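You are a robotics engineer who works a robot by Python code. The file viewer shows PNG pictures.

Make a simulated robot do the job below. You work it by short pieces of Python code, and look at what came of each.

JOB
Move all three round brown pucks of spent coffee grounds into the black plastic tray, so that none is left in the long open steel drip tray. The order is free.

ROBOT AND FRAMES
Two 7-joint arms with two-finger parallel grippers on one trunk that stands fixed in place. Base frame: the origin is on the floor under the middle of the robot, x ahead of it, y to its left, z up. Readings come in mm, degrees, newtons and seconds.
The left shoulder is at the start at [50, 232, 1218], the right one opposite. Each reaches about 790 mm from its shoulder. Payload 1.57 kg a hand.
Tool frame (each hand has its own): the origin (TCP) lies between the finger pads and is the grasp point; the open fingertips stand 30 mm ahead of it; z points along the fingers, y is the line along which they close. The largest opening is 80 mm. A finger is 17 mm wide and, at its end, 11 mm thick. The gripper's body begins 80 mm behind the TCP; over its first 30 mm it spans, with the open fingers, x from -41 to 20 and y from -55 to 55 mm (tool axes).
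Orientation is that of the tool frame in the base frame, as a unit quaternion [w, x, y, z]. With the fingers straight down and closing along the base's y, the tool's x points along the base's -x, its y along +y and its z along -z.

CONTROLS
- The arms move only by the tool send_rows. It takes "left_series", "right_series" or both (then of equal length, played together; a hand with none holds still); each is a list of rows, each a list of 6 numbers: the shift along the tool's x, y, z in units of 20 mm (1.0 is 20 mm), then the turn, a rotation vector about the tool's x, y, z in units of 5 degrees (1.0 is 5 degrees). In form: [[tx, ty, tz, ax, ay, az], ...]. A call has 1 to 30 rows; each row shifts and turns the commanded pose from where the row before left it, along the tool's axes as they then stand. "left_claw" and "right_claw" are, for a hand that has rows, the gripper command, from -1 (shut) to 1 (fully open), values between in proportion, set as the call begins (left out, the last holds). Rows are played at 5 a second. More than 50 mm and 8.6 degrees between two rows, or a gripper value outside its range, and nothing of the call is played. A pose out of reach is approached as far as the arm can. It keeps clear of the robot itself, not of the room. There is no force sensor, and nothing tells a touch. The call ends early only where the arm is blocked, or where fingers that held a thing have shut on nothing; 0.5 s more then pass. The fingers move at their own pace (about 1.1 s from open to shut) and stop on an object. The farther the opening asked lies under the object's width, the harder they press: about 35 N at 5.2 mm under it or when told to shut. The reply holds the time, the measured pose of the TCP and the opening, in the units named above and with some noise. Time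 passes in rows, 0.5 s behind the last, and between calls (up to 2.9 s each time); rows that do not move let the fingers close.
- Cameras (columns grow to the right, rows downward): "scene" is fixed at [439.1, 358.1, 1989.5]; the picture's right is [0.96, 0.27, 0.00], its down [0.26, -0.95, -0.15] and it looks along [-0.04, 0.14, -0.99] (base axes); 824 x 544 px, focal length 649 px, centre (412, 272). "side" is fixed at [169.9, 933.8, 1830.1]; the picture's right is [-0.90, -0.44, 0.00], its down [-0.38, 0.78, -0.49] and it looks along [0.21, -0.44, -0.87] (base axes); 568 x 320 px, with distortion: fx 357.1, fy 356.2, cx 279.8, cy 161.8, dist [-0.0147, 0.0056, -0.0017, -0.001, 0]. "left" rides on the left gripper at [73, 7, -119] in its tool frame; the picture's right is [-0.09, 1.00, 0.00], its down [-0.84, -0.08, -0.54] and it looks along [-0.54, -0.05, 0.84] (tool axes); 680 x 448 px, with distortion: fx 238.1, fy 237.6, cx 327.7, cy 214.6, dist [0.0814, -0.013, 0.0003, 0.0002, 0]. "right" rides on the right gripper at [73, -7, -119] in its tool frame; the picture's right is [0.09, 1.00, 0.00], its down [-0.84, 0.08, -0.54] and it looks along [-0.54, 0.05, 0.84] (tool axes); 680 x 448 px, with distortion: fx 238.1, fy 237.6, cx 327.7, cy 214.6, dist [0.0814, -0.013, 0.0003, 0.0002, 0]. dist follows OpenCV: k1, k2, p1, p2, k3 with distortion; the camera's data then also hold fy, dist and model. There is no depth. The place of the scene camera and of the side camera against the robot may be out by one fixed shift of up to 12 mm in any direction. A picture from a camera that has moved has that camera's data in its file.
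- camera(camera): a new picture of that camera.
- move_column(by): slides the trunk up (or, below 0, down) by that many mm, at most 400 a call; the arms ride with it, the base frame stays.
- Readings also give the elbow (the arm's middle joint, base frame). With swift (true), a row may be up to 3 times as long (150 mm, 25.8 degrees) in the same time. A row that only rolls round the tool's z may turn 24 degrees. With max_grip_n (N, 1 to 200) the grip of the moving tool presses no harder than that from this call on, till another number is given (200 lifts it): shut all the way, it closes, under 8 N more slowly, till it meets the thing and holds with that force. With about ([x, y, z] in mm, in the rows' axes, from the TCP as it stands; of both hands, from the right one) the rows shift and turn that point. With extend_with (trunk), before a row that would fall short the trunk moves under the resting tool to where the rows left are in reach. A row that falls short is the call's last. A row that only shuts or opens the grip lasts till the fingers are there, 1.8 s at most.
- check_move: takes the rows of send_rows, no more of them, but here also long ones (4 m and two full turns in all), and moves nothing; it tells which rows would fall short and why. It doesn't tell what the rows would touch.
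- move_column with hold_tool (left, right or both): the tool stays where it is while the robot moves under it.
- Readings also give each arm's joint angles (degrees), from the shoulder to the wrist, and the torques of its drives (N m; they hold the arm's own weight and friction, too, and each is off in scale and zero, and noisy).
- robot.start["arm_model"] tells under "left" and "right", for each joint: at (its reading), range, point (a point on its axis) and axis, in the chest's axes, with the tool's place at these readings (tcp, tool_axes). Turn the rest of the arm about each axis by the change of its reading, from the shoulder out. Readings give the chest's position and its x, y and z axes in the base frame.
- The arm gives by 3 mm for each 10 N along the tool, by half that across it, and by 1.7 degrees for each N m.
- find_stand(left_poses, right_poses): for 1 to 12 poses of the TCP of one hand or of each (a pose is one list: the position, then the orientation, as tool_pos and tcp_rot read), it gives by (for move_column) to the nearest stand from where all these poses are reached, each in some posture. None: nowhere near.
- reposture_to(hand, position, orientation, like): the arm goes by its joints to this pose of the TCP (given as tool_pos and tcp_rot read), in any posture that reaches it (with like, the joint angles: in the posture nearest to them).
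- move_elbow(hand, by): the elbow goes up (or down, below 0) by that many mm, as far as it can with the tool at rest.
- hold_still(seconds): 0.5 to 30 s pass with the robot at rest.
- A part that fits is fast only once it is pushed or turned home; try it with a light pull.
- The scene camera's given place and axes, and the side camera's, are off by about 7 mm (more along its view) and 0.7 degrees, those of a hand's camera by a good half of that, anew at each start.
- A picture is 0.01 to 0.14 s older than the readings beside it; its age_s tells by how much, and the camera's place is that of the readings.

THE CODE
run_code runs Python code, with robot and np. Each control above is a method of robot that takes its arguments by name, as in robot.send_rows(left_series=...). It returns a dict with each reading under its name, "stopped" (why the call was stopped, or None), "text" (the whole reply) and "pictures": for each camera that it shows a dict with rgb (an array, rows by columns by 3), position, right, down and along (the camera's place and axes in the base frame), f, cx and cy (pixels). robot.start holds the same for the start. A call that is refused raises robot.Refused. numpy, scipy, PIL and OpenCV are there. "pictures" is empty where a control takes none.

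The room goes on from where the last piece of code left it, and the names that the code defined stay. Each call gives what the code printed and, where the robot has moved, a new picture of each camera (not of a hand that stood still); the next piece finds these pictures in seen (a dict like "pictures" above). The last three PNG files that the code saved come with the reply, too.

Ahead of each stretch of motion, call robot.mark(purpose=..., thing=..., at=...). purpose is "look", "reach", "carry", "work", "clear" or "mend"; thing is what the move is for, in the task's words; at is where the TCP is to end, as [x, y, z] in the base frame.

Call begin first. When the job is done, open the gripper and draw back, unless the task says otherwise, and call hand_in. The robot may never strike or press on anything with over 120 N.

Request:
begin()

```text
The code runs in /workdir/runs/start0.
t: 0.0
left_tool_pos: [339.2, 348.7, 1218.7]
left_tcp_rot: [0.0, 0.0, 1.0, 0.0]
left_opening: 80.1
left_joint angles: [-4.7, 124.6, 24.9, 107.4, 128.6, -95.1, 28.4]
left_joint torques: [4.08, 5.26, 6.61, -2.88, 0.1, -0.05, 0.05]
left_elbow: [81.7, 470.9, 1390.7]
right_tool_pos: [346.1, 32.1, 1284.8]
right_tcp_rot: [0.0, 0.0, 1.0, 0.0]
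right_opening: 79.5
right_joint angles: [121.8, 2.2, -74.2, 75.2, 118.8, -112.1, 83.2]
right_joint torques: [13.1, 1.15, 3.16, -2.62, 0.1, 0.02, 0.08]
right_elbow: [299.9, -222.2, 1377.5]
trunk travel left (down, up): [-386.0, 56.0]
chest position: [-0.3, 1.0, 1217.3]
chest axes: [[1.0, 0.0002, 0.0], [-0.0002, 1.0, 0.0], [0.0, 0.0, 1.0]]
at 0 s; pictures: scene, right, left, side
```

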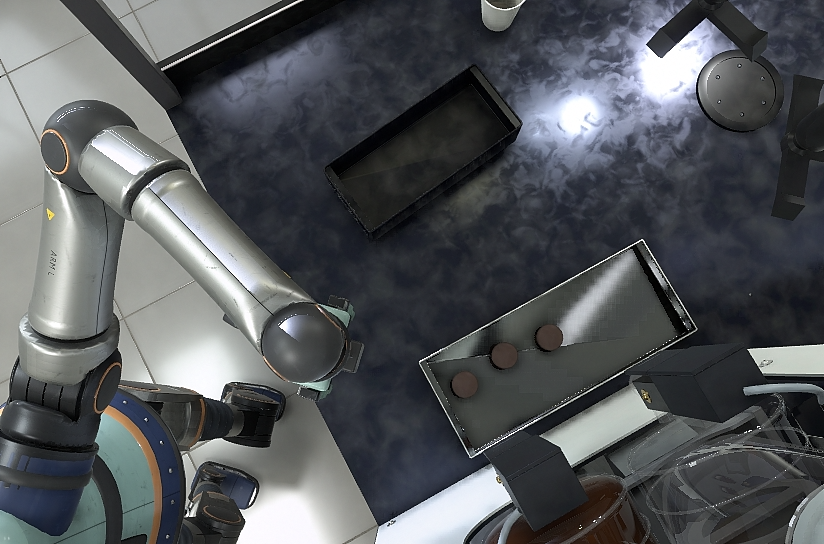

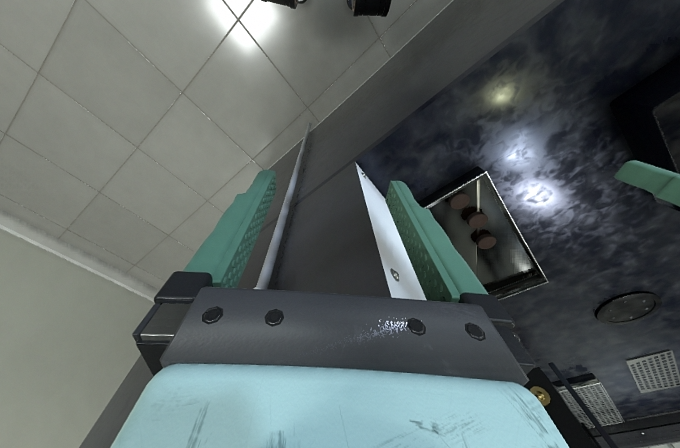

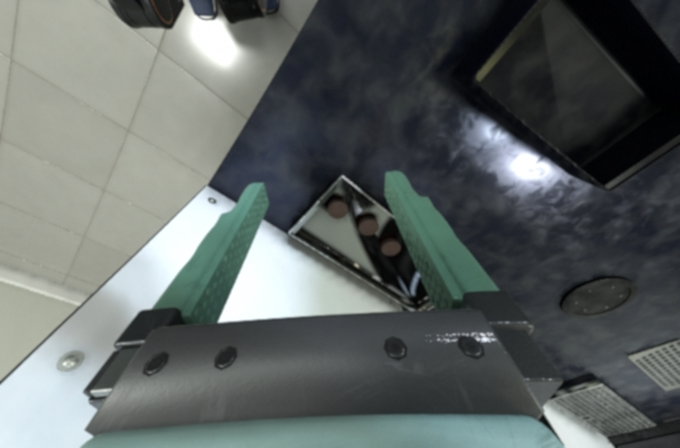

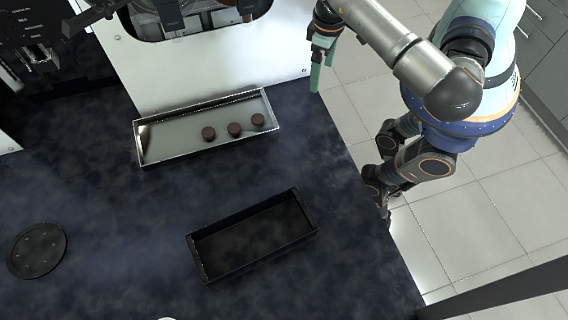

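```python
import numpy as np, cv2
from PIL import Image
S=robot.start
print(S.keys())
P=S['pictures']
for k,v in P.items():
    print(k,{a:(b if a!='rgb' else b.shape) for a,b in v.items()})
print(S['arm_model'])
def crop(p,x0,y0,x1,y1,s,fn,gamma=1.0):
    im=p['rgb'][y0:y1,x0:x1]
    im=(255*(im/255.)**gamma).astype(np.uint8)
    im=cv2.resize(im,None,fx=s,fy=s,interpolation=cv2.INTER_CUBIC)
    Image.fromarray(im).save(fn)
crop(P['scene'],400,220,720,480,4,'a.png',0.7)
crop(P['side'],120,70,300,180,7,'b.png',0.7)
crop(P['scene'],300,40,550,260,4,'c.png',0.5)
```

```text
dict_keys(['stopped', 'text', 't', 'left_tool_pos', 'left_tcp_rot', 'left_opening', 'left_joint angles', 'left_joint torques', 'left_elbow', 'right_tool_pos', 'right_tcp_rot', 'right_opening', 'right_joint angles', 'right_joint torques', 'right_elbow', 'trunk travel left (down, up)', 'chest position', 'chest axes', 'pictures', 'arm_model'])
scene {'position': array([ 439.1,  358.1, 1989.5]), 'right': array([0.9639, 0.2664, 0.    ]), 'down': array([ 0.2635, -0.9535, -0.1465]), 'along': array([-0.039 ,  0.1412, -0.9892]), 'f': 649.2, 'cx': 412.0, 'cy': 272.0, 'age_s': 0.076, 'rgb': (544, 824, 3)}
right {'position': array([ 270.2,   25.4, 1405.2]), 'right': array([-9.120e-02,  9.958e-01,  1.000e-04]), 'down': array([0.8366, 0.0765, 0.5425]), 'along': array([ 0.5402,  0.0495, -0.84  ]), 'f': 238.1, 'cx': 327.7, 'cy': 214.6, 'fy': 237.6, 'dist': array([ 0.0814, -0.013 ,  0.0003,  0.0002,  0.    ]), 'model': 'radial', 'age_s': 0.042, 'rgb': (448, 680, 3)}
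left {'position': array([ 265.4,  357.2, 1335.6]), 'right': array([9.100e-02, 9.959e-01, 2.000e-04]), 'down': array([ 0.8368, -0.0765,  0.5421]), 'along': array([ 0.5399, -0.049 , -0.8403]), 'f': 238.1, 'cx': 327.7, 'cy': 214.6, 'fy': 237.6, 'dist': array([ 0.0814, -0.013 ,  0.0003,  0.0002,  0.    ]), 'model': 'radial', 'age_s': 0.027, 'rgb': (448, 680, 3)}
side {'position': array([ 169.9,  933.8, 1830.1]), 'right': array([-0.8997, -0.4365,  0.    ]), 'down': array([-0.3799,  0.7831, -0.4923]), 'along': array([ 0.2149, -0.4429, -0.8704]), 'f': 357.1, 'cx': 279.8, 'cy': 161.8, 'fy': 356.2, 'dist': array([-0.0147,  0.0056, -0.0017, -0.001 ,  0.    ]), 'model': 'radial', 'age_s': 0.06, 'rgb': (320, 568, 3)}
{'left': {'at': [-4.72, 124.58, 24.93, 107.38, 128.56, -95.15, 28.44], 'range': [[-66.0, 170.0], [-23.0, 147.0], [-147.0, 147.0], [2.0, 144.0], [-164.0, 164.0], [-115.0, 115.0], [-172.0, 172.0]], 'point': [[50.0, 167.7, 0.0], [50.0, 232.1, 0.0], [54.1, 304.8, 50.0], [82.4, 469.8, 172.0], [168.7, 440.8, 192.6], [338.5, 348.9, 210.0], [338.5, 348.9, 155.0]], 'axis': [[0.0, -1.0, 0.0], [0.9966, 0.0, -0.0824], [-0.0467, -0.8234, -0.5656], [0.3585, 0.5147, -0.7788], [-0.8758, 0.4743, -0.0898], [-0.4762, -0.8793, 0.0], [0.0, 0.0, 1.0]], 'slides': [False, False, False, False, False, False, False], 'tcp': [338.5, 348.9, 0.0], 'tool_axes': [[-1.0, -0.0001, 0.0], [-0.0001, 1.0, 0.0], [0.0, 0.0, -1.0]]}, 'right': {'at': [121.84, 2.24, -74.23, 75.22, 118.76, -112.11, 83.24], 'range': [[-66.0, 170.0], [-23.0, 147.0], [-147.0, 147.0], [2.0, 144.0], [-164.0, 164.0], [-115.0, 115.0], [-172.0, 172.0]], 'point': [[50.0, -167.7, 0.0], [50.0, -232.1, 0.0], [125.0, -235.5, 46.6], [297.8, -224.3, 160.2], [324.7, -146.1, 203.5], [345.8, 32.1, 276.6], [345.8, 32.2, 221.6]], 'axis': [[0.0, -1.0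, 0.0], [0.5275, 0.0, -0.8495], [0.8489, -0.039, 0.5271], [-0.5167, -0.2715, 0.812], [0.1089, 0.9198, 0.3769], [0.9931, -0.1176, 0.0], [0.0, 0.0004, -1.0]], 'slides': [False, False, False, False, False, False, False], 'tcp': [345.8, 32.2, 66.6], 'tool_axes': [[-1.0, -0.0002, 0.0], [-0.0002, 1.0, 0.0004], [0.0, 0.0004, -1.0]]}}
at 0 s; pictures: a.png, b.png, c.png
```

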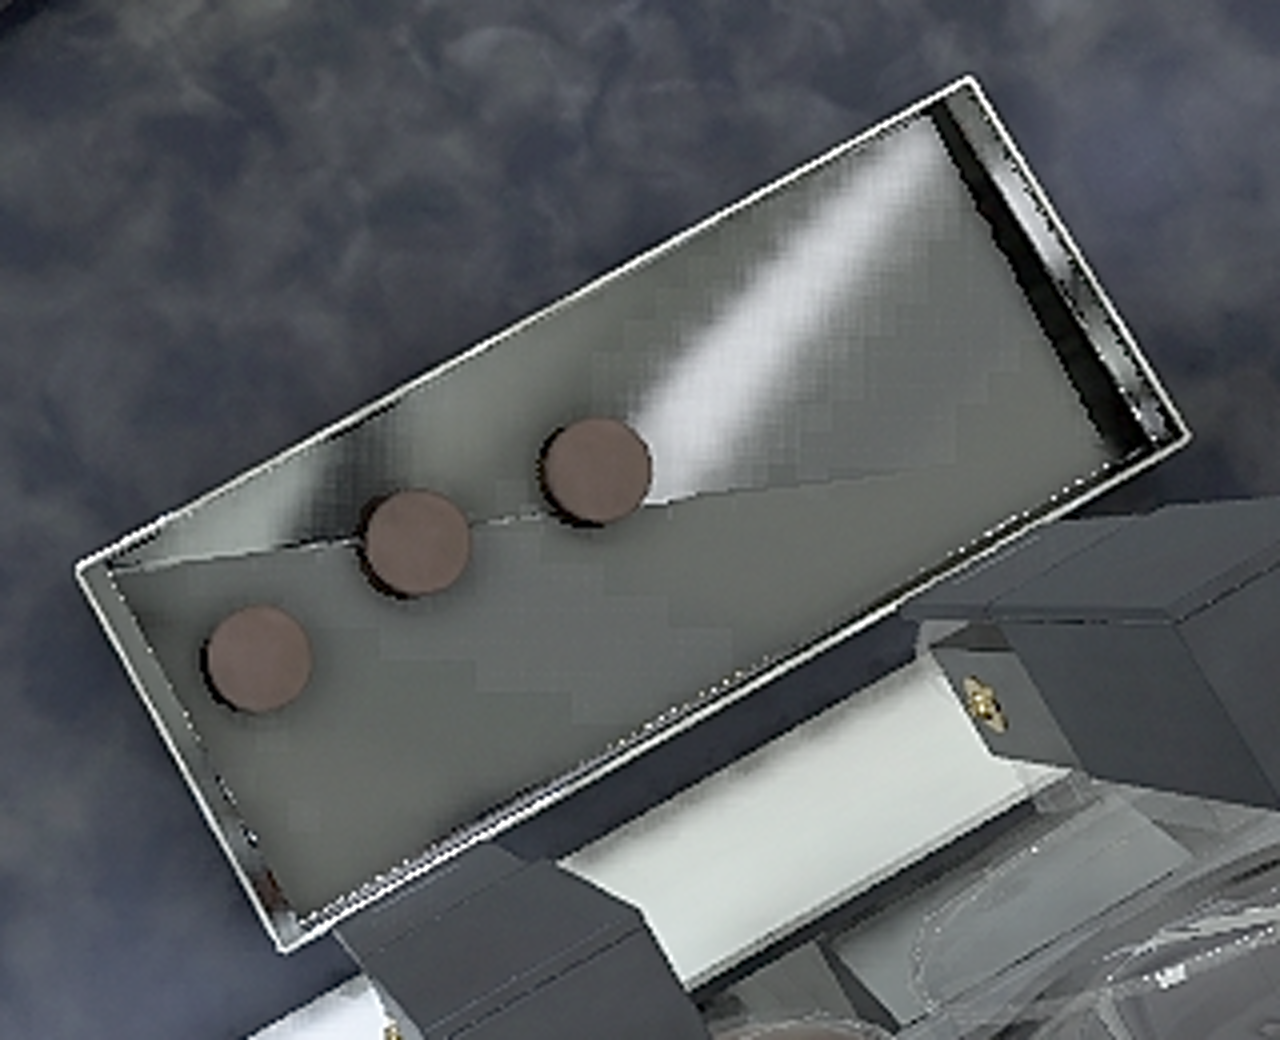

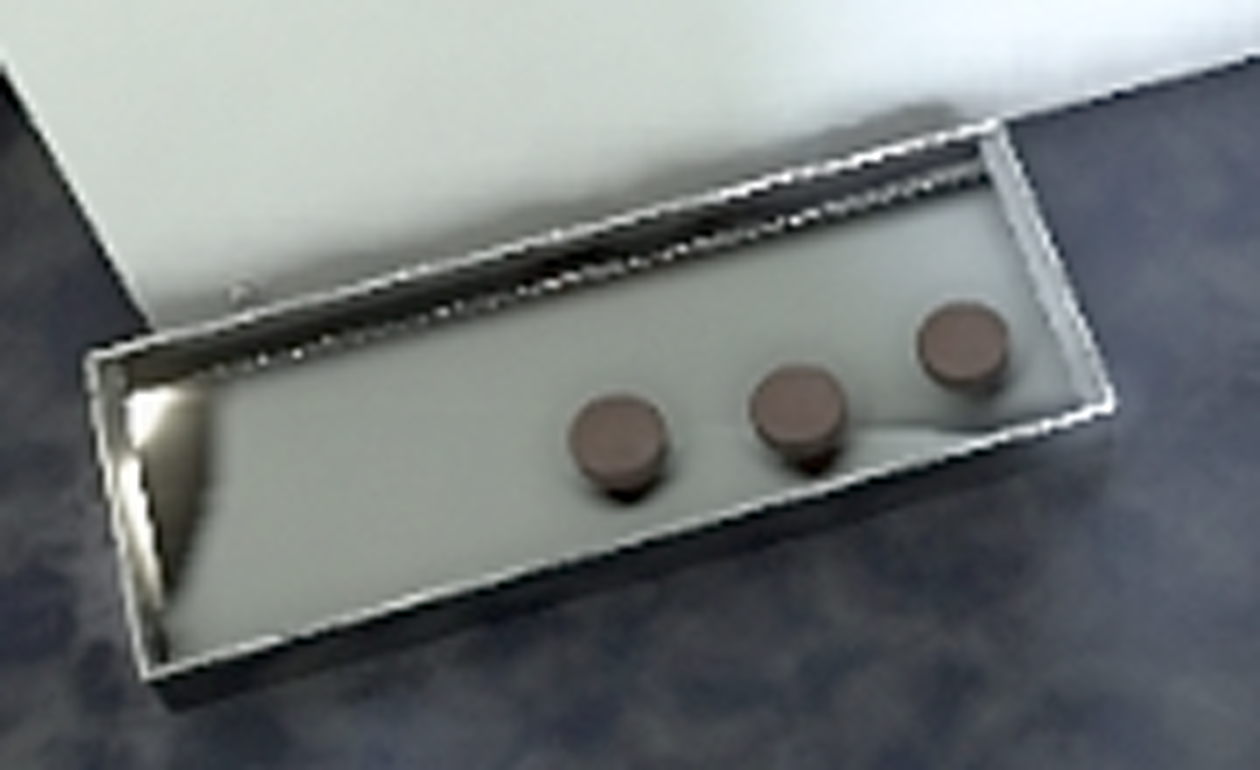

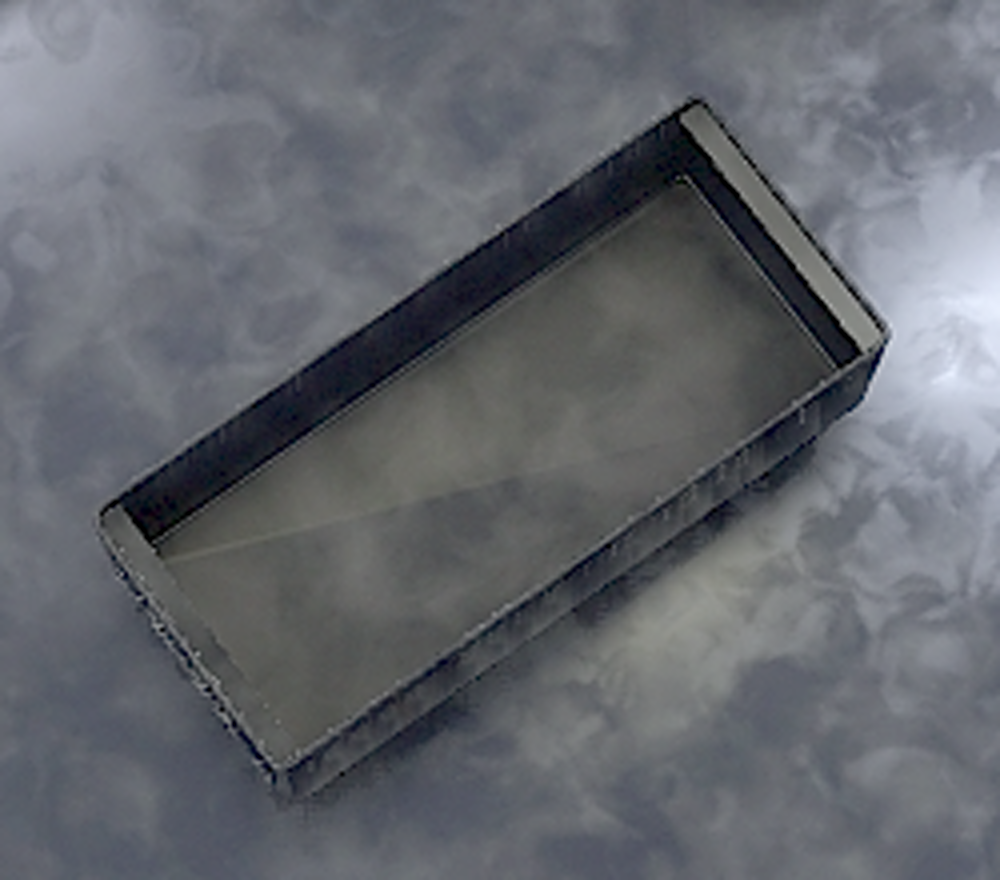

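```python
crop(P['left'],270,160,450,320,6,'a.png',0.7)
crop(P['right'],410,160,570,320,6,'b.png',0.6)
crop(P['side'],170,170,340,300,7,'c.png',0.5)
```

```text
at 0 s; pictures: a.png, b.png, c.png
```

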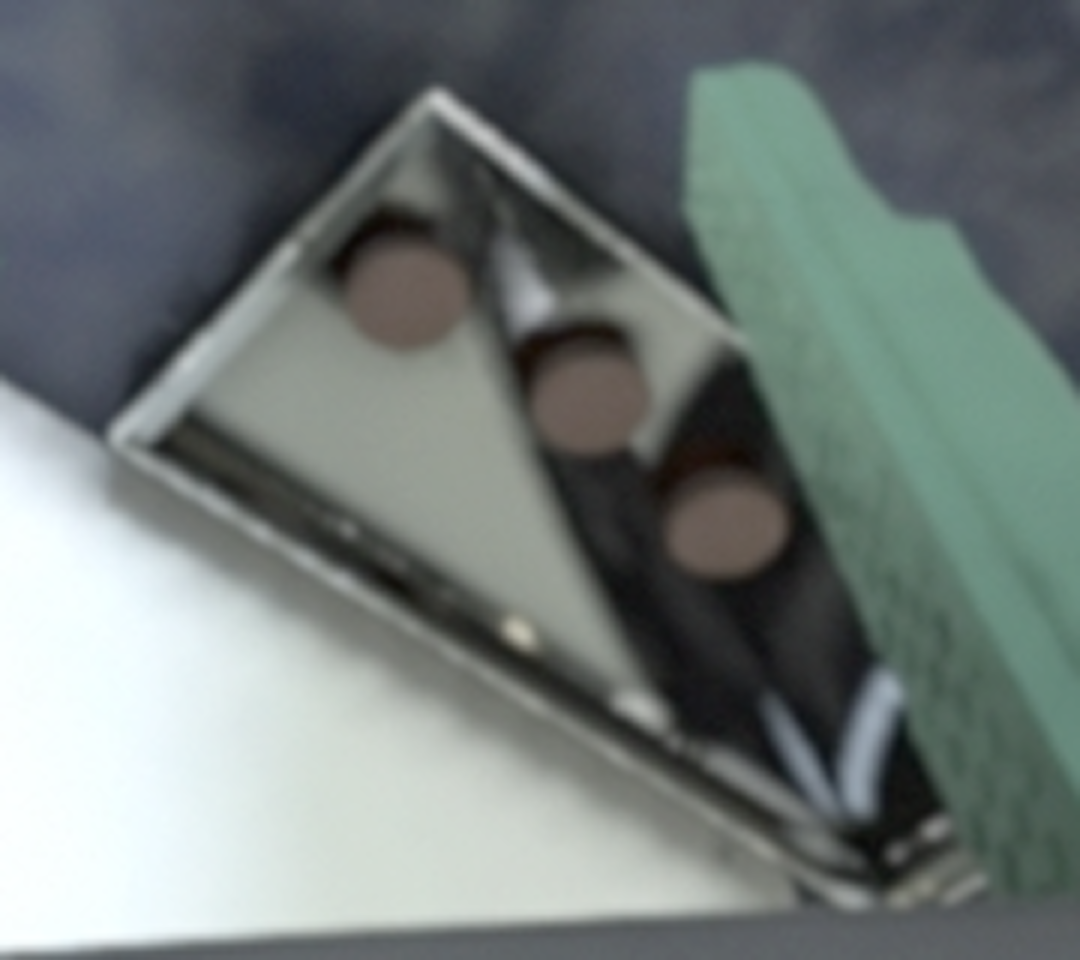

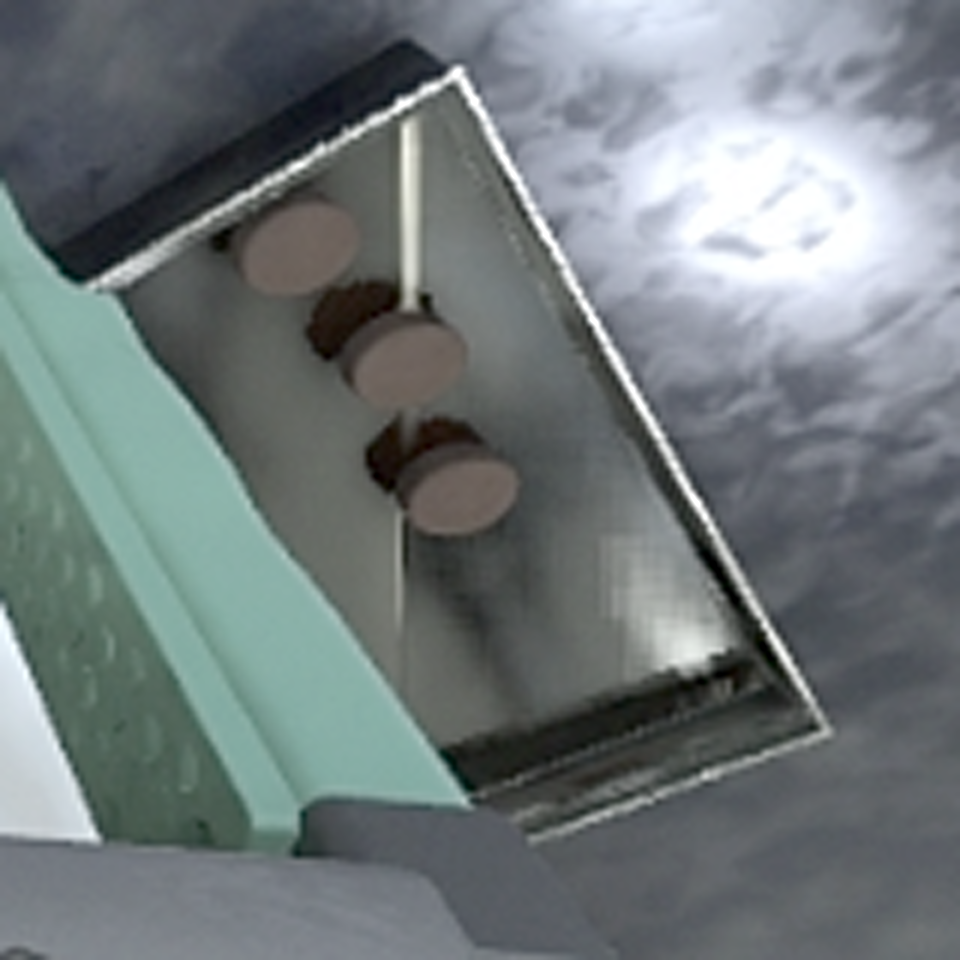

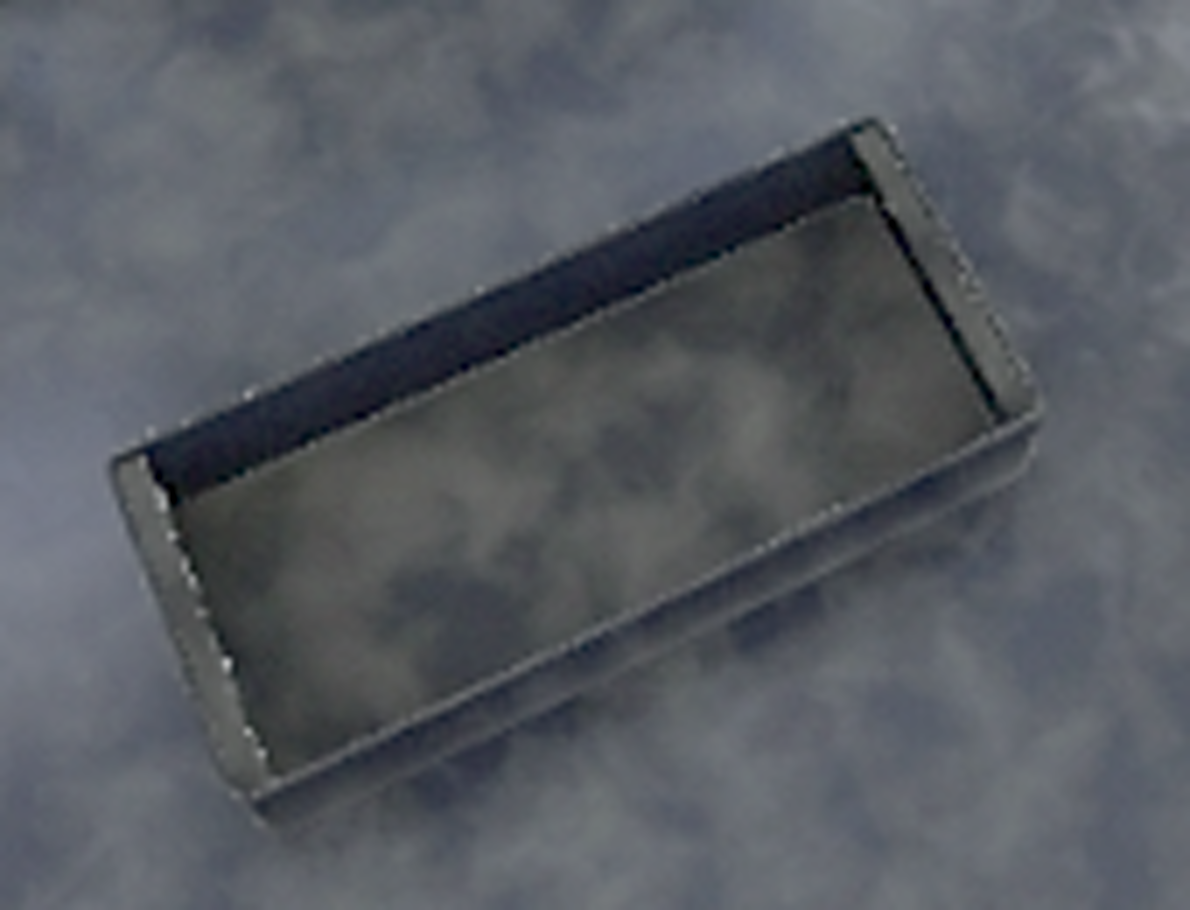

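```python
def ray(p,u,v):
    K=np.array([[p['f'],0,p['cx']],[0,p.get('fy',p['f']),p['cy']],[0,0,1.]])
    d=np.array(p.get('dist',np.zeros(5)),float)
    xy=cv2.undistortPointsIter(np.array([[[u,v]]],float),K,d,None,None,(3,100,1e-9))[0,0]
    r=xy[0]*p['right']+xy[1]*p['down']+p['along']
    return np.array(p['position'],float),r/np.linalg.norm(r)
def proj(p,X):
    X=np.atleast_2d(X)-p['position']
    c=np.stack([X@p['right'],X@p['down'],X@p['along']],1)
    K=np.array([[p['f'],0,p['cx']],[0,p.get('fy',p['f']),p['cy']],[0,0,1.]])
    d=np.array(p.get('dist',np.zeros(5)),float)
    return cv2.projectPoints(c,np.zeros(3),np.zeros(3),K,d)[0][:,0]
def tri(rs):
    A=np.zeros((3,3));b=np.zeros(3)
    for o,d in rs:
        M=np.eye(3)-np.outer(d,d);A+=M;b+=M@o
    X=np.linalg.solve(A,b)
    return X,[round(float(np.linalg.norm(np.cross(X-o,d))),1) for o,d in rs]
def onz(p,u,v,z):
    o,d=ray(p,u,v);return o+d*(z-o[2])/d[2]
def C(x0,y0,s):
    return lambda u,v:(x0+(u+.5)/s-.5,y0+(v+.5)/s-.5)
sc=C(400,220,4);sd=C(120,70,7);lf=C(270,160,6);rt=C(410,160,6);sc2=C(300,40,4);sd2=C(170,170,7)
obs={
'p1':dict(scene=sc(260,658),side=sd(962,342),left=lf(407,294),right=rt(300,248)),
'p2':dict(scene=sc(418,542),side=sd(798,406),left=lf(588,402),right=rt(410,364)),
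'p3':dict(scene=sc(599,470),side=sd(617,437),left=lf(727,528),right=rt(463,496)),
'sA':dict(scene=sc(78,568),side=sd(1110,405),left=lf(433,92),right=rt(457,72)),
'sB':dict(scene=sc(285,948),side=sd(998,122),left=lf(113,437)),
'sC':dict(scene=sc(1188,437),side=sd(90,358)),
'sD':dict(scene=sc(970,78),side=sd(148,677),right=rt(828,733)),
'bA':dict(scene=sc2(100,517),side=sd2(1042,410),),
'bB':dict(scene=sc2(280,770),side=sd2(877,118),left=(474,80)),
'bC':dict(scene=sc2(887,335),side=sd2(110,462),left=(607,188)),
'bD':dict(scene=sc2(698,98),side=sd2(248,800),),
}
for k,o in obs.items():
    X,e=tri([ray(P[c],*uv) for c,uv in o.items()])
    X2,e2=tri([ray(P[c],*uv) for c,uv in o.items() if c in('scene','side')])
    s=''
    if 'left' in o and 'right' in o:
        X3,e3=tri([ray(P[c],*uv) for c,uv in o.items() if c in('left','right')]); s=(X3.round(1),e3)
    print(k,X.round(1),e,X2.round(1),e2,s)
```

```text
p1 [527.1 355.9 910.7] [2.0, 3.9, 2.4, 4.9] [529.5 356.4 913.6] [0.7, 0.7] (array([520.5, 353.9, 916.5]), [1.1, 1.1])
p2 [577.2 419.  911.1] [2.6, 3.0, 2.5, 6.2] [579.8 419.  912.3] [0.2, 0.2] (array([567.9, 414.7, 920.1]), [2.2, 2.2])
p3 [641.4 469.4 911.6] [3.7, 2.5, 0.2, 6.1] [644.9 467.7 910.3] [0.0, 0.0] (array([633.4, 466.9, 917.3]), [2.3, 2.3])
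sA [445.5 369.4 928.3] [2.7, 4.5, 3.3, 4.3] [447.9 371.4 934.2] [0.5, 0.5] (array([440.1, 366.8, 933. ]), [0.7, 0.7])
sB [565.9 247.5 929.7] [1.9, 1.9, 2.4] [565.5 249.9 934.6] [0.2, 0.2] 
sC [869.5 542.7 927.6] [0.6, 0.6] [869.5 542.7 927.6] [0.6, 0.6] 
sD [745.1 665.7 930. ] [6.2, 1.5, 6.9] [750.1 664.  926.8] [2.4, 2.4] 
bA [214.2 627.8 970.8] [3.0, 3.0] [214.2 627.8 970.8] [3.0, 3.0] 
bB [313.6 546.4 966.1] [3.1, 1.4, 2.6] [314.7 547.2 969.7] [1.6, 1.6] 
bC [501.9 790.4 963.4] [5.2, 3.5, 6.7] [504.3 789.  967.8] [2.6, 2.6] 
bD [401.1 867.9 966.6] [4.8, 4.8] [401.1 867.9 966.6] [4.8, 4.8]
at 0 s; pictures: none, as the robot has not moved
```

```python
def avgpic(cam,n=6):
    ps=[robot.camera(camera=cam)['pictures'][cam] for _ in range(n)]
    p=dict(ps[0]);p['rgb']=np.mean([q['rgb'].astype(float) for q in ps],0)
    for k in('position','right','down','along'): p[k]=np.mean([q[k] for q in ps],0)
    return p
A={c:avgpic(c) for c in ('scene','side','left','right')}
for c in A: print(c,A[c]['position'],A[c]['along'])
crop(A['scene'],440,320,824,544,3.5,'a.png',0.6)
crop(A['side'],60,0,360,140,4.5,'b.png',0.6)
crop(A['left'],440,0,680,220,5,'c.png',0.5)
```

```text
scene [ 439.1  358.1 1989.5] [-0.039   0.1412 -0.9892]
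side [ 169.9  933.8 1830.1] [ 0.2149 -0.4429 -0.8704]
left [ 265.4  357.2 1335.6] [ 0.5399 -0.049  -0.8403]
right [ 270.2   25.4 1405.2] [ 0.5402  0.0495 -0.84  ]
at 0 s; pictures: a.png, b.png, c.png
```

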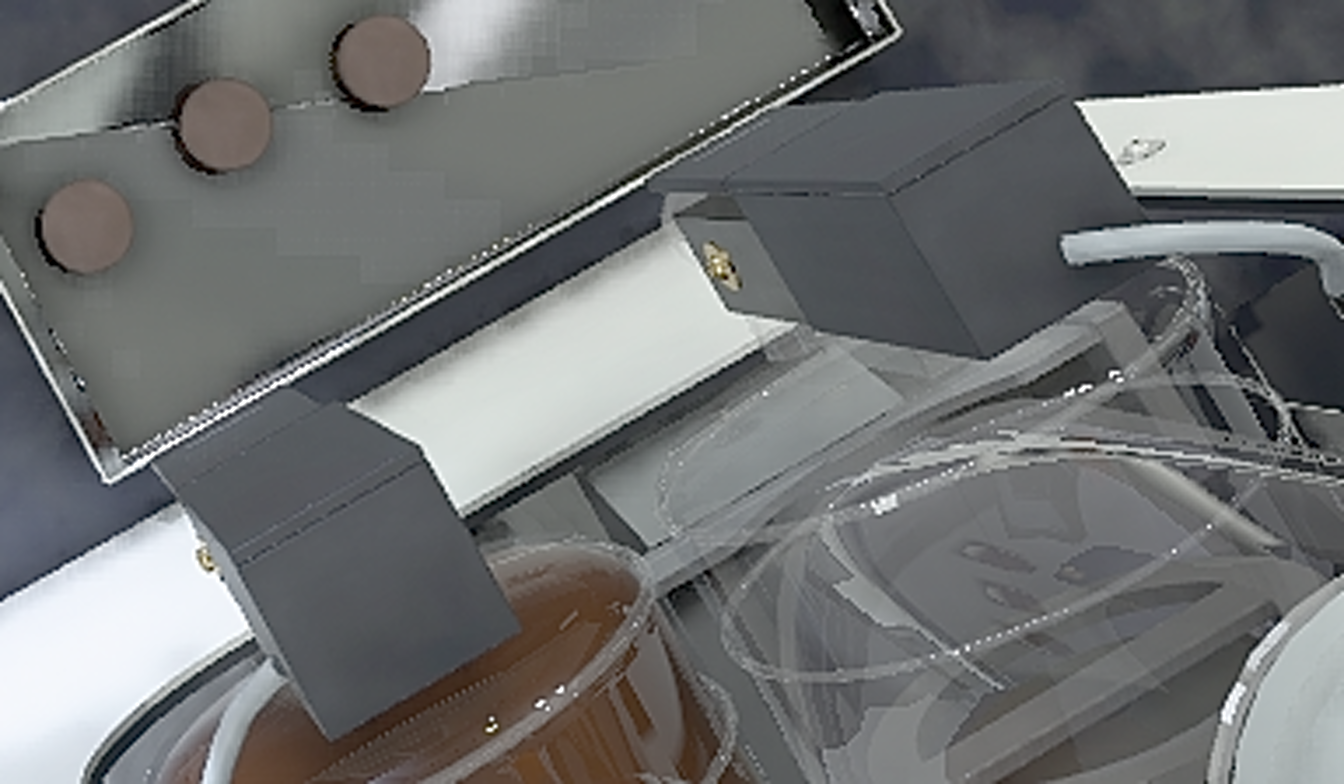

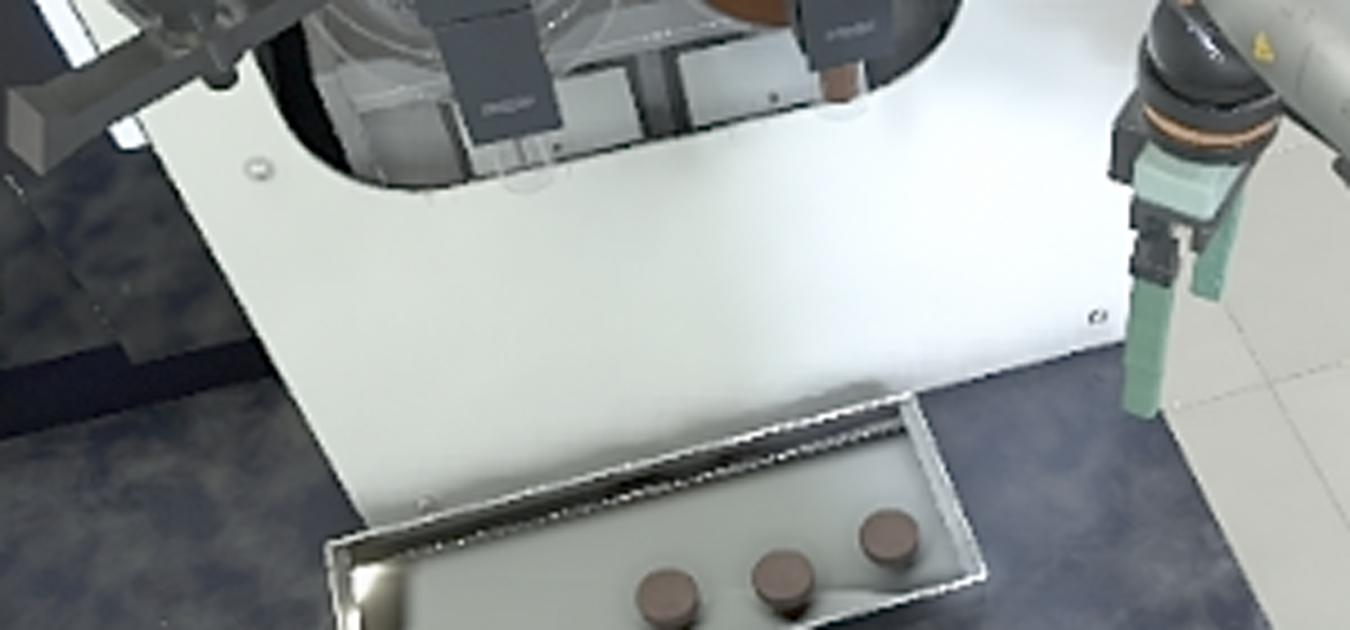

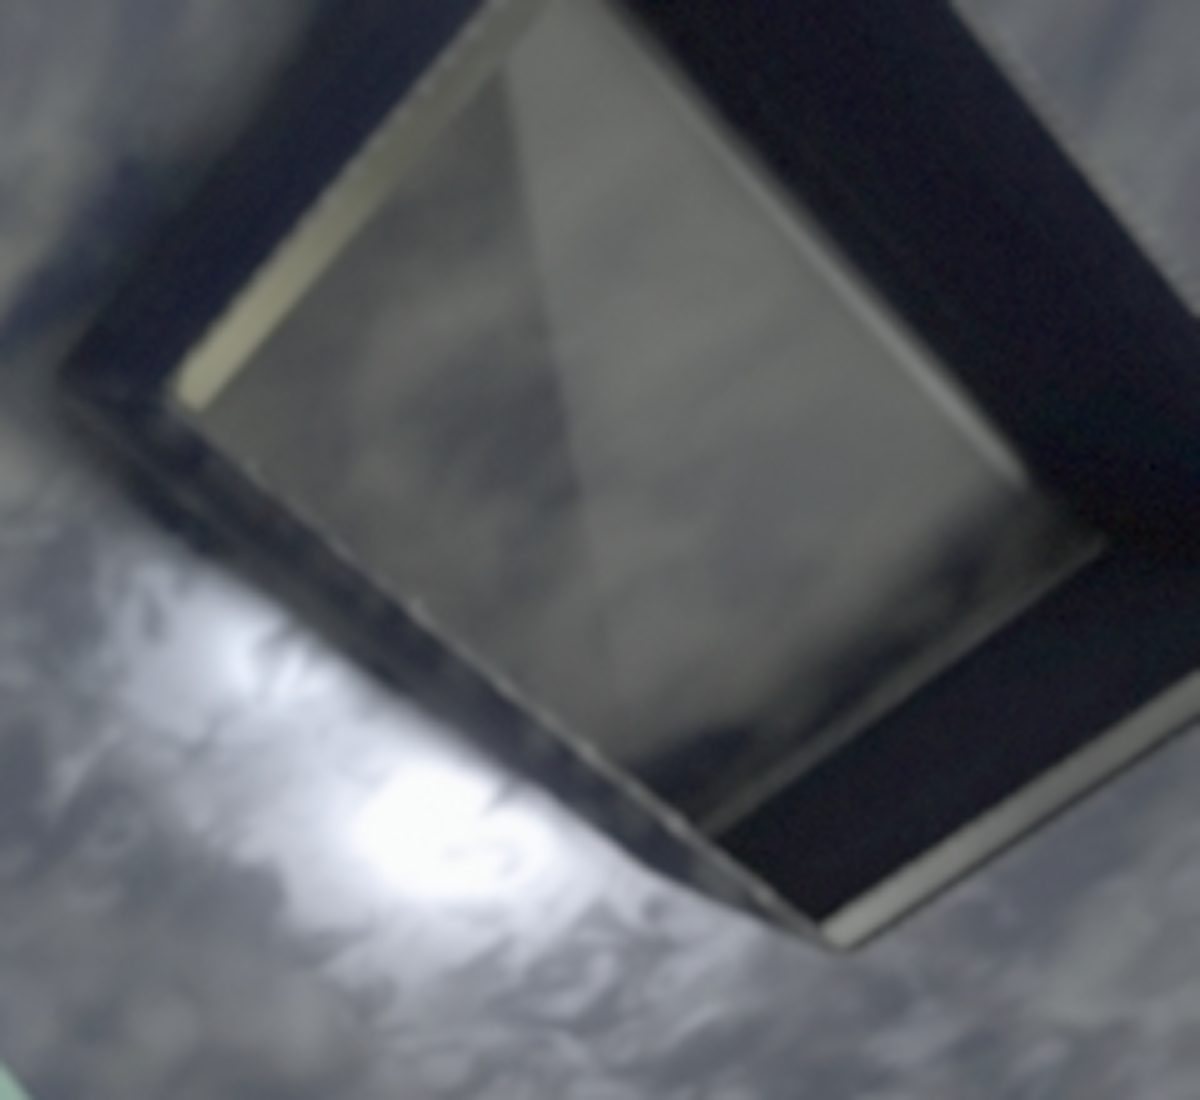

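```python
sc3=C(440,320,3.5);sd3=C(60,0,4.5);lf3=C(440,0,5)
obs.update({
't1a':dict(scene=sc3(152,461),side=sd3(888,55)),
't1b':dict(scene=sc3(293,386),side=sd3(812,70)),
't2a':dict(scene=sc3(648,187),side=sd3(562,127)),
't2b':dict(scene=sc3(790,105),side=sd3(470,145)),
'screw':dict(scene=(391,522),side=sd3(1098,317),left=(212,200),right=(364,173)),
'mcorner':dict(scene=(378,526),left=(207,185),right=(356,162)),
'disc':dict(scene=(739,90.5),side=(37,250),left=(597,297),right=(627,308)),
})
obs['bB']['left']=lf3(170,395);obs['bC']['left']=lf3(835,950)
obs['bDfloor']=dict(scene=sc2(683,177),left=lf3(1103,542))
obs['bCfloor']=dict(side=sd2(172,505),left=lf3(700,842))
from scipy.optimize import least_squares
from scipy.spatial.transform import Rotation as Rot
def adj(p,x):
    q=dict(p);R=Rot.from_rotvec(np.radians(x[3:6])).as_matrix()
    q['position']=p['position']+x[:3]
    for k in('right','down','along'):q[k]=R@p[k]
    return q
cams=['scene','side','left','right'];keys=[k for k in obs if k not in('bCfloor',)]
X0=np.array([tri([ray(P[c],*uv) for c,uv in obs[k].items()])[0] for k in keys])
def res(x):
    r=[];Q={c:adj(P[c],x[6*i:6*i+6]) for i,c in enumerate(cams)}
    for i,c in enumerate(cams):
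        s=(7,.45) if i<2 else (2.5,.27)
        r+=list(x[6*i:6*i+3]/s[0])+list(x[6*i+3:6*i+6]/s[1])
    for k,X in zip(keys,x[24:].reshape(-1,3)):
        for c,uv in obs[k].items():
            r+=list((proj(Q[c],X)[0]-uv)/(0.35 if k[0] in 'ps' and k!='screw' else 0.8))
    return np.array(r)
so=least_squares(res,np.r_[np.zeros(24),X0.ravel()],loss='soft_l1')
print(so.cost,so.x[:24].reshape(4,6).round(2))
Q={c:adj(P[c],so.x[6*i:6*i+6]) for i,c in enumerate(cams)}
PT=dict(zip(keys,so.x[24:].reshape(-1,3)))
for k in keys: print(k,PT[k].round(1),[ (proj(Q[c],PT[k])[0]-uv).round(1) for c,uv in obs[k].items()])
def below(p,uv,X):
    zs=np.arange(850,980,.5);e=np.linalg.norm(proj(p,np.c_[np.tile(X[:2],(len(zs),1)),zs])-uv,axis=1);return zs[e.argmin()],e.min()
print(below(Q['side'],sd(175,712),PT['sD']),below(Q['right'],rt(408,38),PT['sA']),below(Q['left'],lf3(58,375),PT['bB']))
```

```text
19.215656919575206 [[-3.76 -4.74 -5.99  0.1   0.11  0.9 ]
 [-2.58 -1.02  1.64 -0.02  0.19 -0.13]
 [ 0.77  1.94 -0.86 -0.09  0.1  -0.07]
 [-0.   -0.97  1.35  0.03 -0.15 -0.05]]
p1 [522.5 354.8 914.8] [array([ 0.1, -0.1]), array([0.2, 0. ]), array([-0. ,  0.2]), array([-0.1, -0.1])]
p2 [571.7 417.5 915.9] [array([0.1, 0.1]), array([ 0.2, -0.2]), array([ 0.5, -0.4]), array([-0.1,  0.2])]
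p3 [635.1 467.3 916.4] [array([ 0.2, -0.4]), array([ 0.2, -0.2]), array([-0.4, -0.3]), array([0. , 0.1])]
sA [441.6 368.  931.6] [array([0.1, 0.2]), array([0.2, 0.2]), array([0.1, 0.2]), array([ 0.1, -0.2])]
sB [559.8 249.  934.3] [array([-0.5,  0.2]), array([-0.5,  0.3]), array([0.2, 0.2])]
sC [854.9 543.9 937. ] [array([ 0., -0.]), array([0., 0.])]
sD [737.5 663.1 934.4] [array([-0.1,  0. ]), array([-0.3, -0.1]), array([ 0. , -0.1])]
bA [206.4 622.7 964.3] [array([-0.2,  0. ]), array([-0.3,  0. ])]
bB [308.6 542.7 969.7] [array([ 0.4, -0.4]), array([-0.3, -0.7]), array([-0.3, -0.5])]
bC [494.8 785.7 966.7] [array([0.5, 0.6]), array([0.6, 0.4]), array([ 0.3, -0. ])]
bD [391.6 864.1 966.9] [array([-0.1,  0. ]), array([-0.1, -0. ])]
t1a [ 532.9  291.  1261.2] [array([ 0.3, -0.1]), array([1.1, 0. ])]
t1b [ 567.7  324.9 1263.9] [array([-0.4,  0.1]), array([-1.6, -0. ])]
t2a [ 660.   415.3 1261.1] [array([ 0.2, -0. ]), array([0.4, 0. ])]
t2b [ 695.1  452.  1265. ] [array([-0.3,  0.1]), array([-1.2, -0.1])]
screw [468.1 120.1 934.1] [array([-0.2,  0.1]), array([-0.3,  0.1]), array([-0.1, -0.8]), array([0. , 1.8])]
mcorner [451.7 102.9 904. ] [array([ 0.5, -0.5]), array([-0.6,  0.1]), array([-0.2, -0.3])]
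disc [846.9 978.6 905.8] [array([-0.2, -0.5]), array([0.1, 0.2]), array([-0.5,  0.4]), array([0. , 0.2])]
bDfloor [392.4 856.7 908.1] [array([-0.2, -0.2]), array([-0.1,  0.1])]
(np.float64(901.5), np.float64(0.4992499436903979)) (np.float64(900.0), np.float64(0.24707664143551536)) (np.float64(903.0), np.float64(0.7518681545040319))
at 0 s; pictures: none, as the robot has not moved
```

```python
from scipy.spatial.transform import Slerp
R0=np.diag([-1.,1,-1])
def ori(yaw,tilt): return Rot.from_euler('z',yaw,degrees=True).as_matrix()@Rot.from_euler('y',-tilt,degrees=True).as_matrix()@R0
def quat(R):
    q=Rot.from_matrix(R).as_quat();return [q[3],q[0],q[1],q[2]]
def q2R(q): return Rot.from_quat([q[1],q[2],q[3],q[0]]).as_matrix()
cur=[np.array([338.7,348.9,1218.2]),R0.copy()]
def torows(poses,start=None):
    p,R=start or cur;rows=[]
    for p2,R2 in poses:
        rows.append([float(a) for a in np.r_[R.T@(p2-p)/20,np.degrees(Rot.from_matrix(R.T@R2).as_rotvec())/5]]);p,R=p2,R2
    return rows
bc=np.mean([PT[k] for k in('bA','bB','bC','bD')],0);bax=(PT['bD']+PT['bC']-PT['bA']-PT['bB']);bax[2]=0;bax/=np.linalg.norm(bax)
print(bc,np.degrees(np.arctan2(bax[1],bax[0])))
sh=np.array([50,232,1218.])
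def test(name,xy,yaw,tilt):
    R=ori(yaw,tilt);p=np.r_[xy[:2],907]-30*R[:,2]
    w=p-210*R[:,2]
    r=robot.check_move(left_series=torows([(p+[0,0,60],R),(p,R)]))
    print(name,yaw,tilt,'wrist d',np.linalg.norm(w-sh).round(),r['text'][:260].replace('\n',' | '))
for t in(0,10):test('p1',PT['p1'],35,t)
for t in(0,8,14):test('p2',PT['p2'],30,t)
for t in(15,20,25,30):test('p3',PT['p3'],25,t)
for s,t in((-75,0),(-75,8),(-10,8),(-10,14),(55,20),(55,25)):test('b%d'%s,bc+s*bax,52,t)
```

```text
[350.38083583 703.7860037  966.87362958] 52.52876374576795
p1 35 0 wrist d 493.0 every row is in reach
p1 35 10 wrist d 456.0 every row is in reach
p2 30 0 wrist d 558.0 left hand would fall short: row 1, 2 (row 1: joint 1, 2 at its end (1 is at the shoulder); short by 19.0 mm and 2.0 degrees; another posture of the arm reaches the last pose; with extend_with the robot looks for a place from which the rows are in reach)
p2 30 8 wrist d 526.0 left hand would fall short: row 2 (row 2: joint 1, 2 at its end (1 is at the shoulder); short by 27.0 mm and 0.0 degrees; another posture of the arm reaches the last pose; with extend_with the robot looks for a place from which the rows are in reach)
p2 30 14 wrist d 503.0 every row is in reach
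p3 25 15 wrist d 574.0 left hand would fall short: row 1, 2 (row 1: joint 1, 2 at its end (1 is at the shoulder); short by 33.0 mm and 3.0 degrees; another posture of the arm reaches the last pose; with extend_with the robot looks for a place from which the rows are in reach)
p3 25 20 wrist d 555.0 left hand would fall short: row 1, 2 (row 1: joint 1, 2 at its end (1 is at the shoulder); short by 13.0 mm and 1.0 degrees; another posture of the arm reaches the last pose; with extend_with the robot looks for a place from which the rows are in reach)
p3 25 25 wrist d 538.0 left hand would fall short: row 2 (row 2: joint 1, 2 at its end (1 is at the shoulder); short by 51.0 mm and 0.0 degrees; another posture of the arm reaches the last pose; with extend_with the robot looks for a place from which the rows are in reach)
p3 25 30 wrist d 521.0 left hand would fall short: row 2 (row 2: joint 1, 2 at its end (1 is at the shoulder); short by 30.0 mm and 0.0 degrees; another posture of the arm reaches the last pose; with extend_with the robot looks for a place from which the rows are in reach)
b-75 52 0 wrist d 490.0 every row is in reach
b-75 52 8 wrist d 457.0 every row is in reach
b-10 52 8 wrist d 521.0 every row is in reach
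b-10 52 14 wrist d 498.0 every row is in reach
b55 52 20 wrist d 539.0 every row is in reach
b55 52 25 wrist d 522.0 every row is in reach
at 0 s; pictures: scene, side
```

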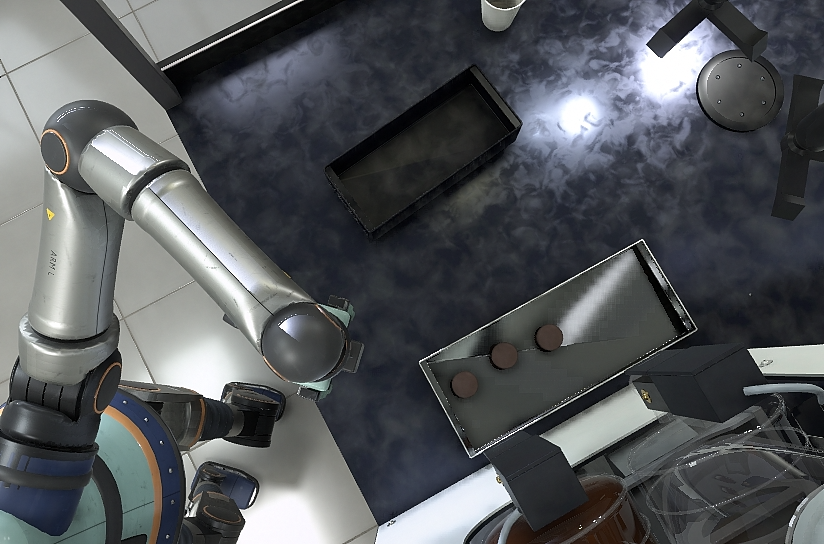

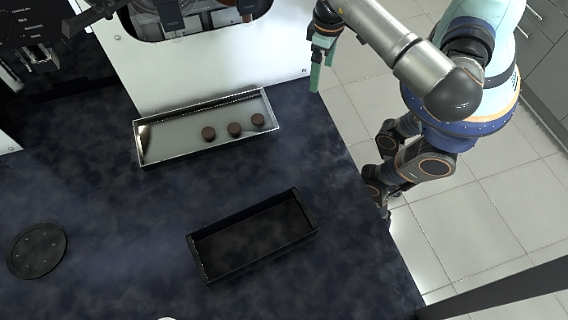

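```python
M=S['arm_model']['left'];chest=np.array([0,0,1218.])
lo,hi=np.array(M['range']).T
def fk(q,dz=0):
    R=np.eye(3);t=np.zeros(3);pts=[]
    for i in range(7):
        a=np.array(M['axis'][i]);a=a/np.linalg.norm(a);p=np.array(M['point'][i])
        pts.append(R@p+t)
        Ri=Rot.from_rotvec(a*np.radians(q[i]-M['at'][i])).as_matrix()
        t=R@(p-Ri@p)+t;R=R@Ri
    c=chest+[0,0,dz]
    return R@np.array(M['tcp'])+t+c,R@np.array(M['tool_axes']).T,np.array(pts)+c
def ik(p,R,q0,ez=None,dz=0):
    def f(q):
        a,b,pts=fk(q,dz)
        return np.r_[a-p,200*Rot.from_matrix(b.T@R).as_rotvec(),0.002*(q-q0),0 if ez is None else 0.02*(pts[3,2]-ez)]
    s=least_squares(f,np.clip(q0,lo+1.1,hi-1.1),bounds=(lo+1,hi-1));return s.x,np.linalg.norm(s.fun[:6])
def gp(xy,yaw,tilt,z=907):
    R=ori(yaw,tilt);return np.r_[xy[:2],z]-30*R[:,2],R
qs=np.array(M['at'])
qB=np.array([110,45,-80,70,120,-80,30.])
for nm,xy,yaw,t,z in(('pre1',PT['p1'],35,8,965),('p1',PT['p1'],35,8,907),('p2',PT['p2'],30,6,907),('p3',PT['p3'],25,18,907),('p3',PT['p3'],25,22,907),('b',bc-70*bax,52,8,907),('b',bc+55*bax,52,20,907)):
    for ez in(1230,1290):
        q,e=ik(*gp(xy,yaw,t,z),qB,ez);print(nm,t,q.round(),round(e,1),fk(q)[2][3].round())
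for dz in(-100,-150,-200,-250):
    q,e=ik(*gp(PT['p3'],25,20),qs,None,dz);print('A',dz,q.round(),round(e,1),fk(q,dz)[2][3].round())
```

```text
pre1 8 [  95.   54. -100.   84.   86.  -81.   66.] 0.0 [ 239.  459. 1230.]
pre1 8 [ 114.   48. -130.   84.  101.  -67.   65.] 0.0 [ 245.  442. 1290.]
p1 8 [  96.   51. -113.   82.   89.  -69.   67.] 0.0 [ 248.  451. 1230.]
p1 8 [ 113.   42. -143.   82.  107.  -54.   65.] 0.0 [ 264.  422. 1290.]
p2 6 [  96.   43. -120.   54.  105.  -67.   39.] 0.0 [ 277.  420. 1230.]
p2 6 [ 105.   36. -146.   54.  128.  -58.   33.] 0.0 [ 290.  397. 1265.]
p3 18 [  96.   33. -142.   37.  128.  -51.   20.] 0.0 [ 303.  384. 1229.]
p3 18 [  97.   32. -146.   37.  132.  -50.   19.] 0.0 [ 305.  380. 1232.]
p3 22 [  96.   40. -131.   47.  109.  -48.   31.] 0.0 [ 287.  408. 1230.]
p3 22 [ 100.   36. -146.   47.  123.  -43.   27.] 0.0 [ 295.  395. 1246.]
b 8 [ 65.  98. -83.  82.  91. -66.  38.] 0.0 [  32.  526. 1229.]
b 8 [  2. 106. -38.  82. 109. -51.  34.] 0.0 [  63.  518. 1289.]
b 20 [ 112.   79. -144.   52.  106.  -50.   22.] 0.0 [ 120.  519. 1229.]
b 20 [ 114.   78. -146.   52.  107.  -49.   22.] 0.0 [ 121.  518. 1231.]
A -100 [-65. 146.  25.  49. 133. -52.  23.] 3.5 [ 283.  390. 1207.]
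A -150 [-63. 146.  31.  44. 129. -61.  21.] 0.0 [ 280.  388. 1166.]
A -200 [-62. 146.  40.  38. 123. -70.  20.] 0.0 [ 279.  386. 1123.]
A -250 [-65. 146.  63.  30. 105. -82.  18.] 2.0 [ 284.  382. 1067.]
at 0 s; pictures: none, as the robot has not moved
```

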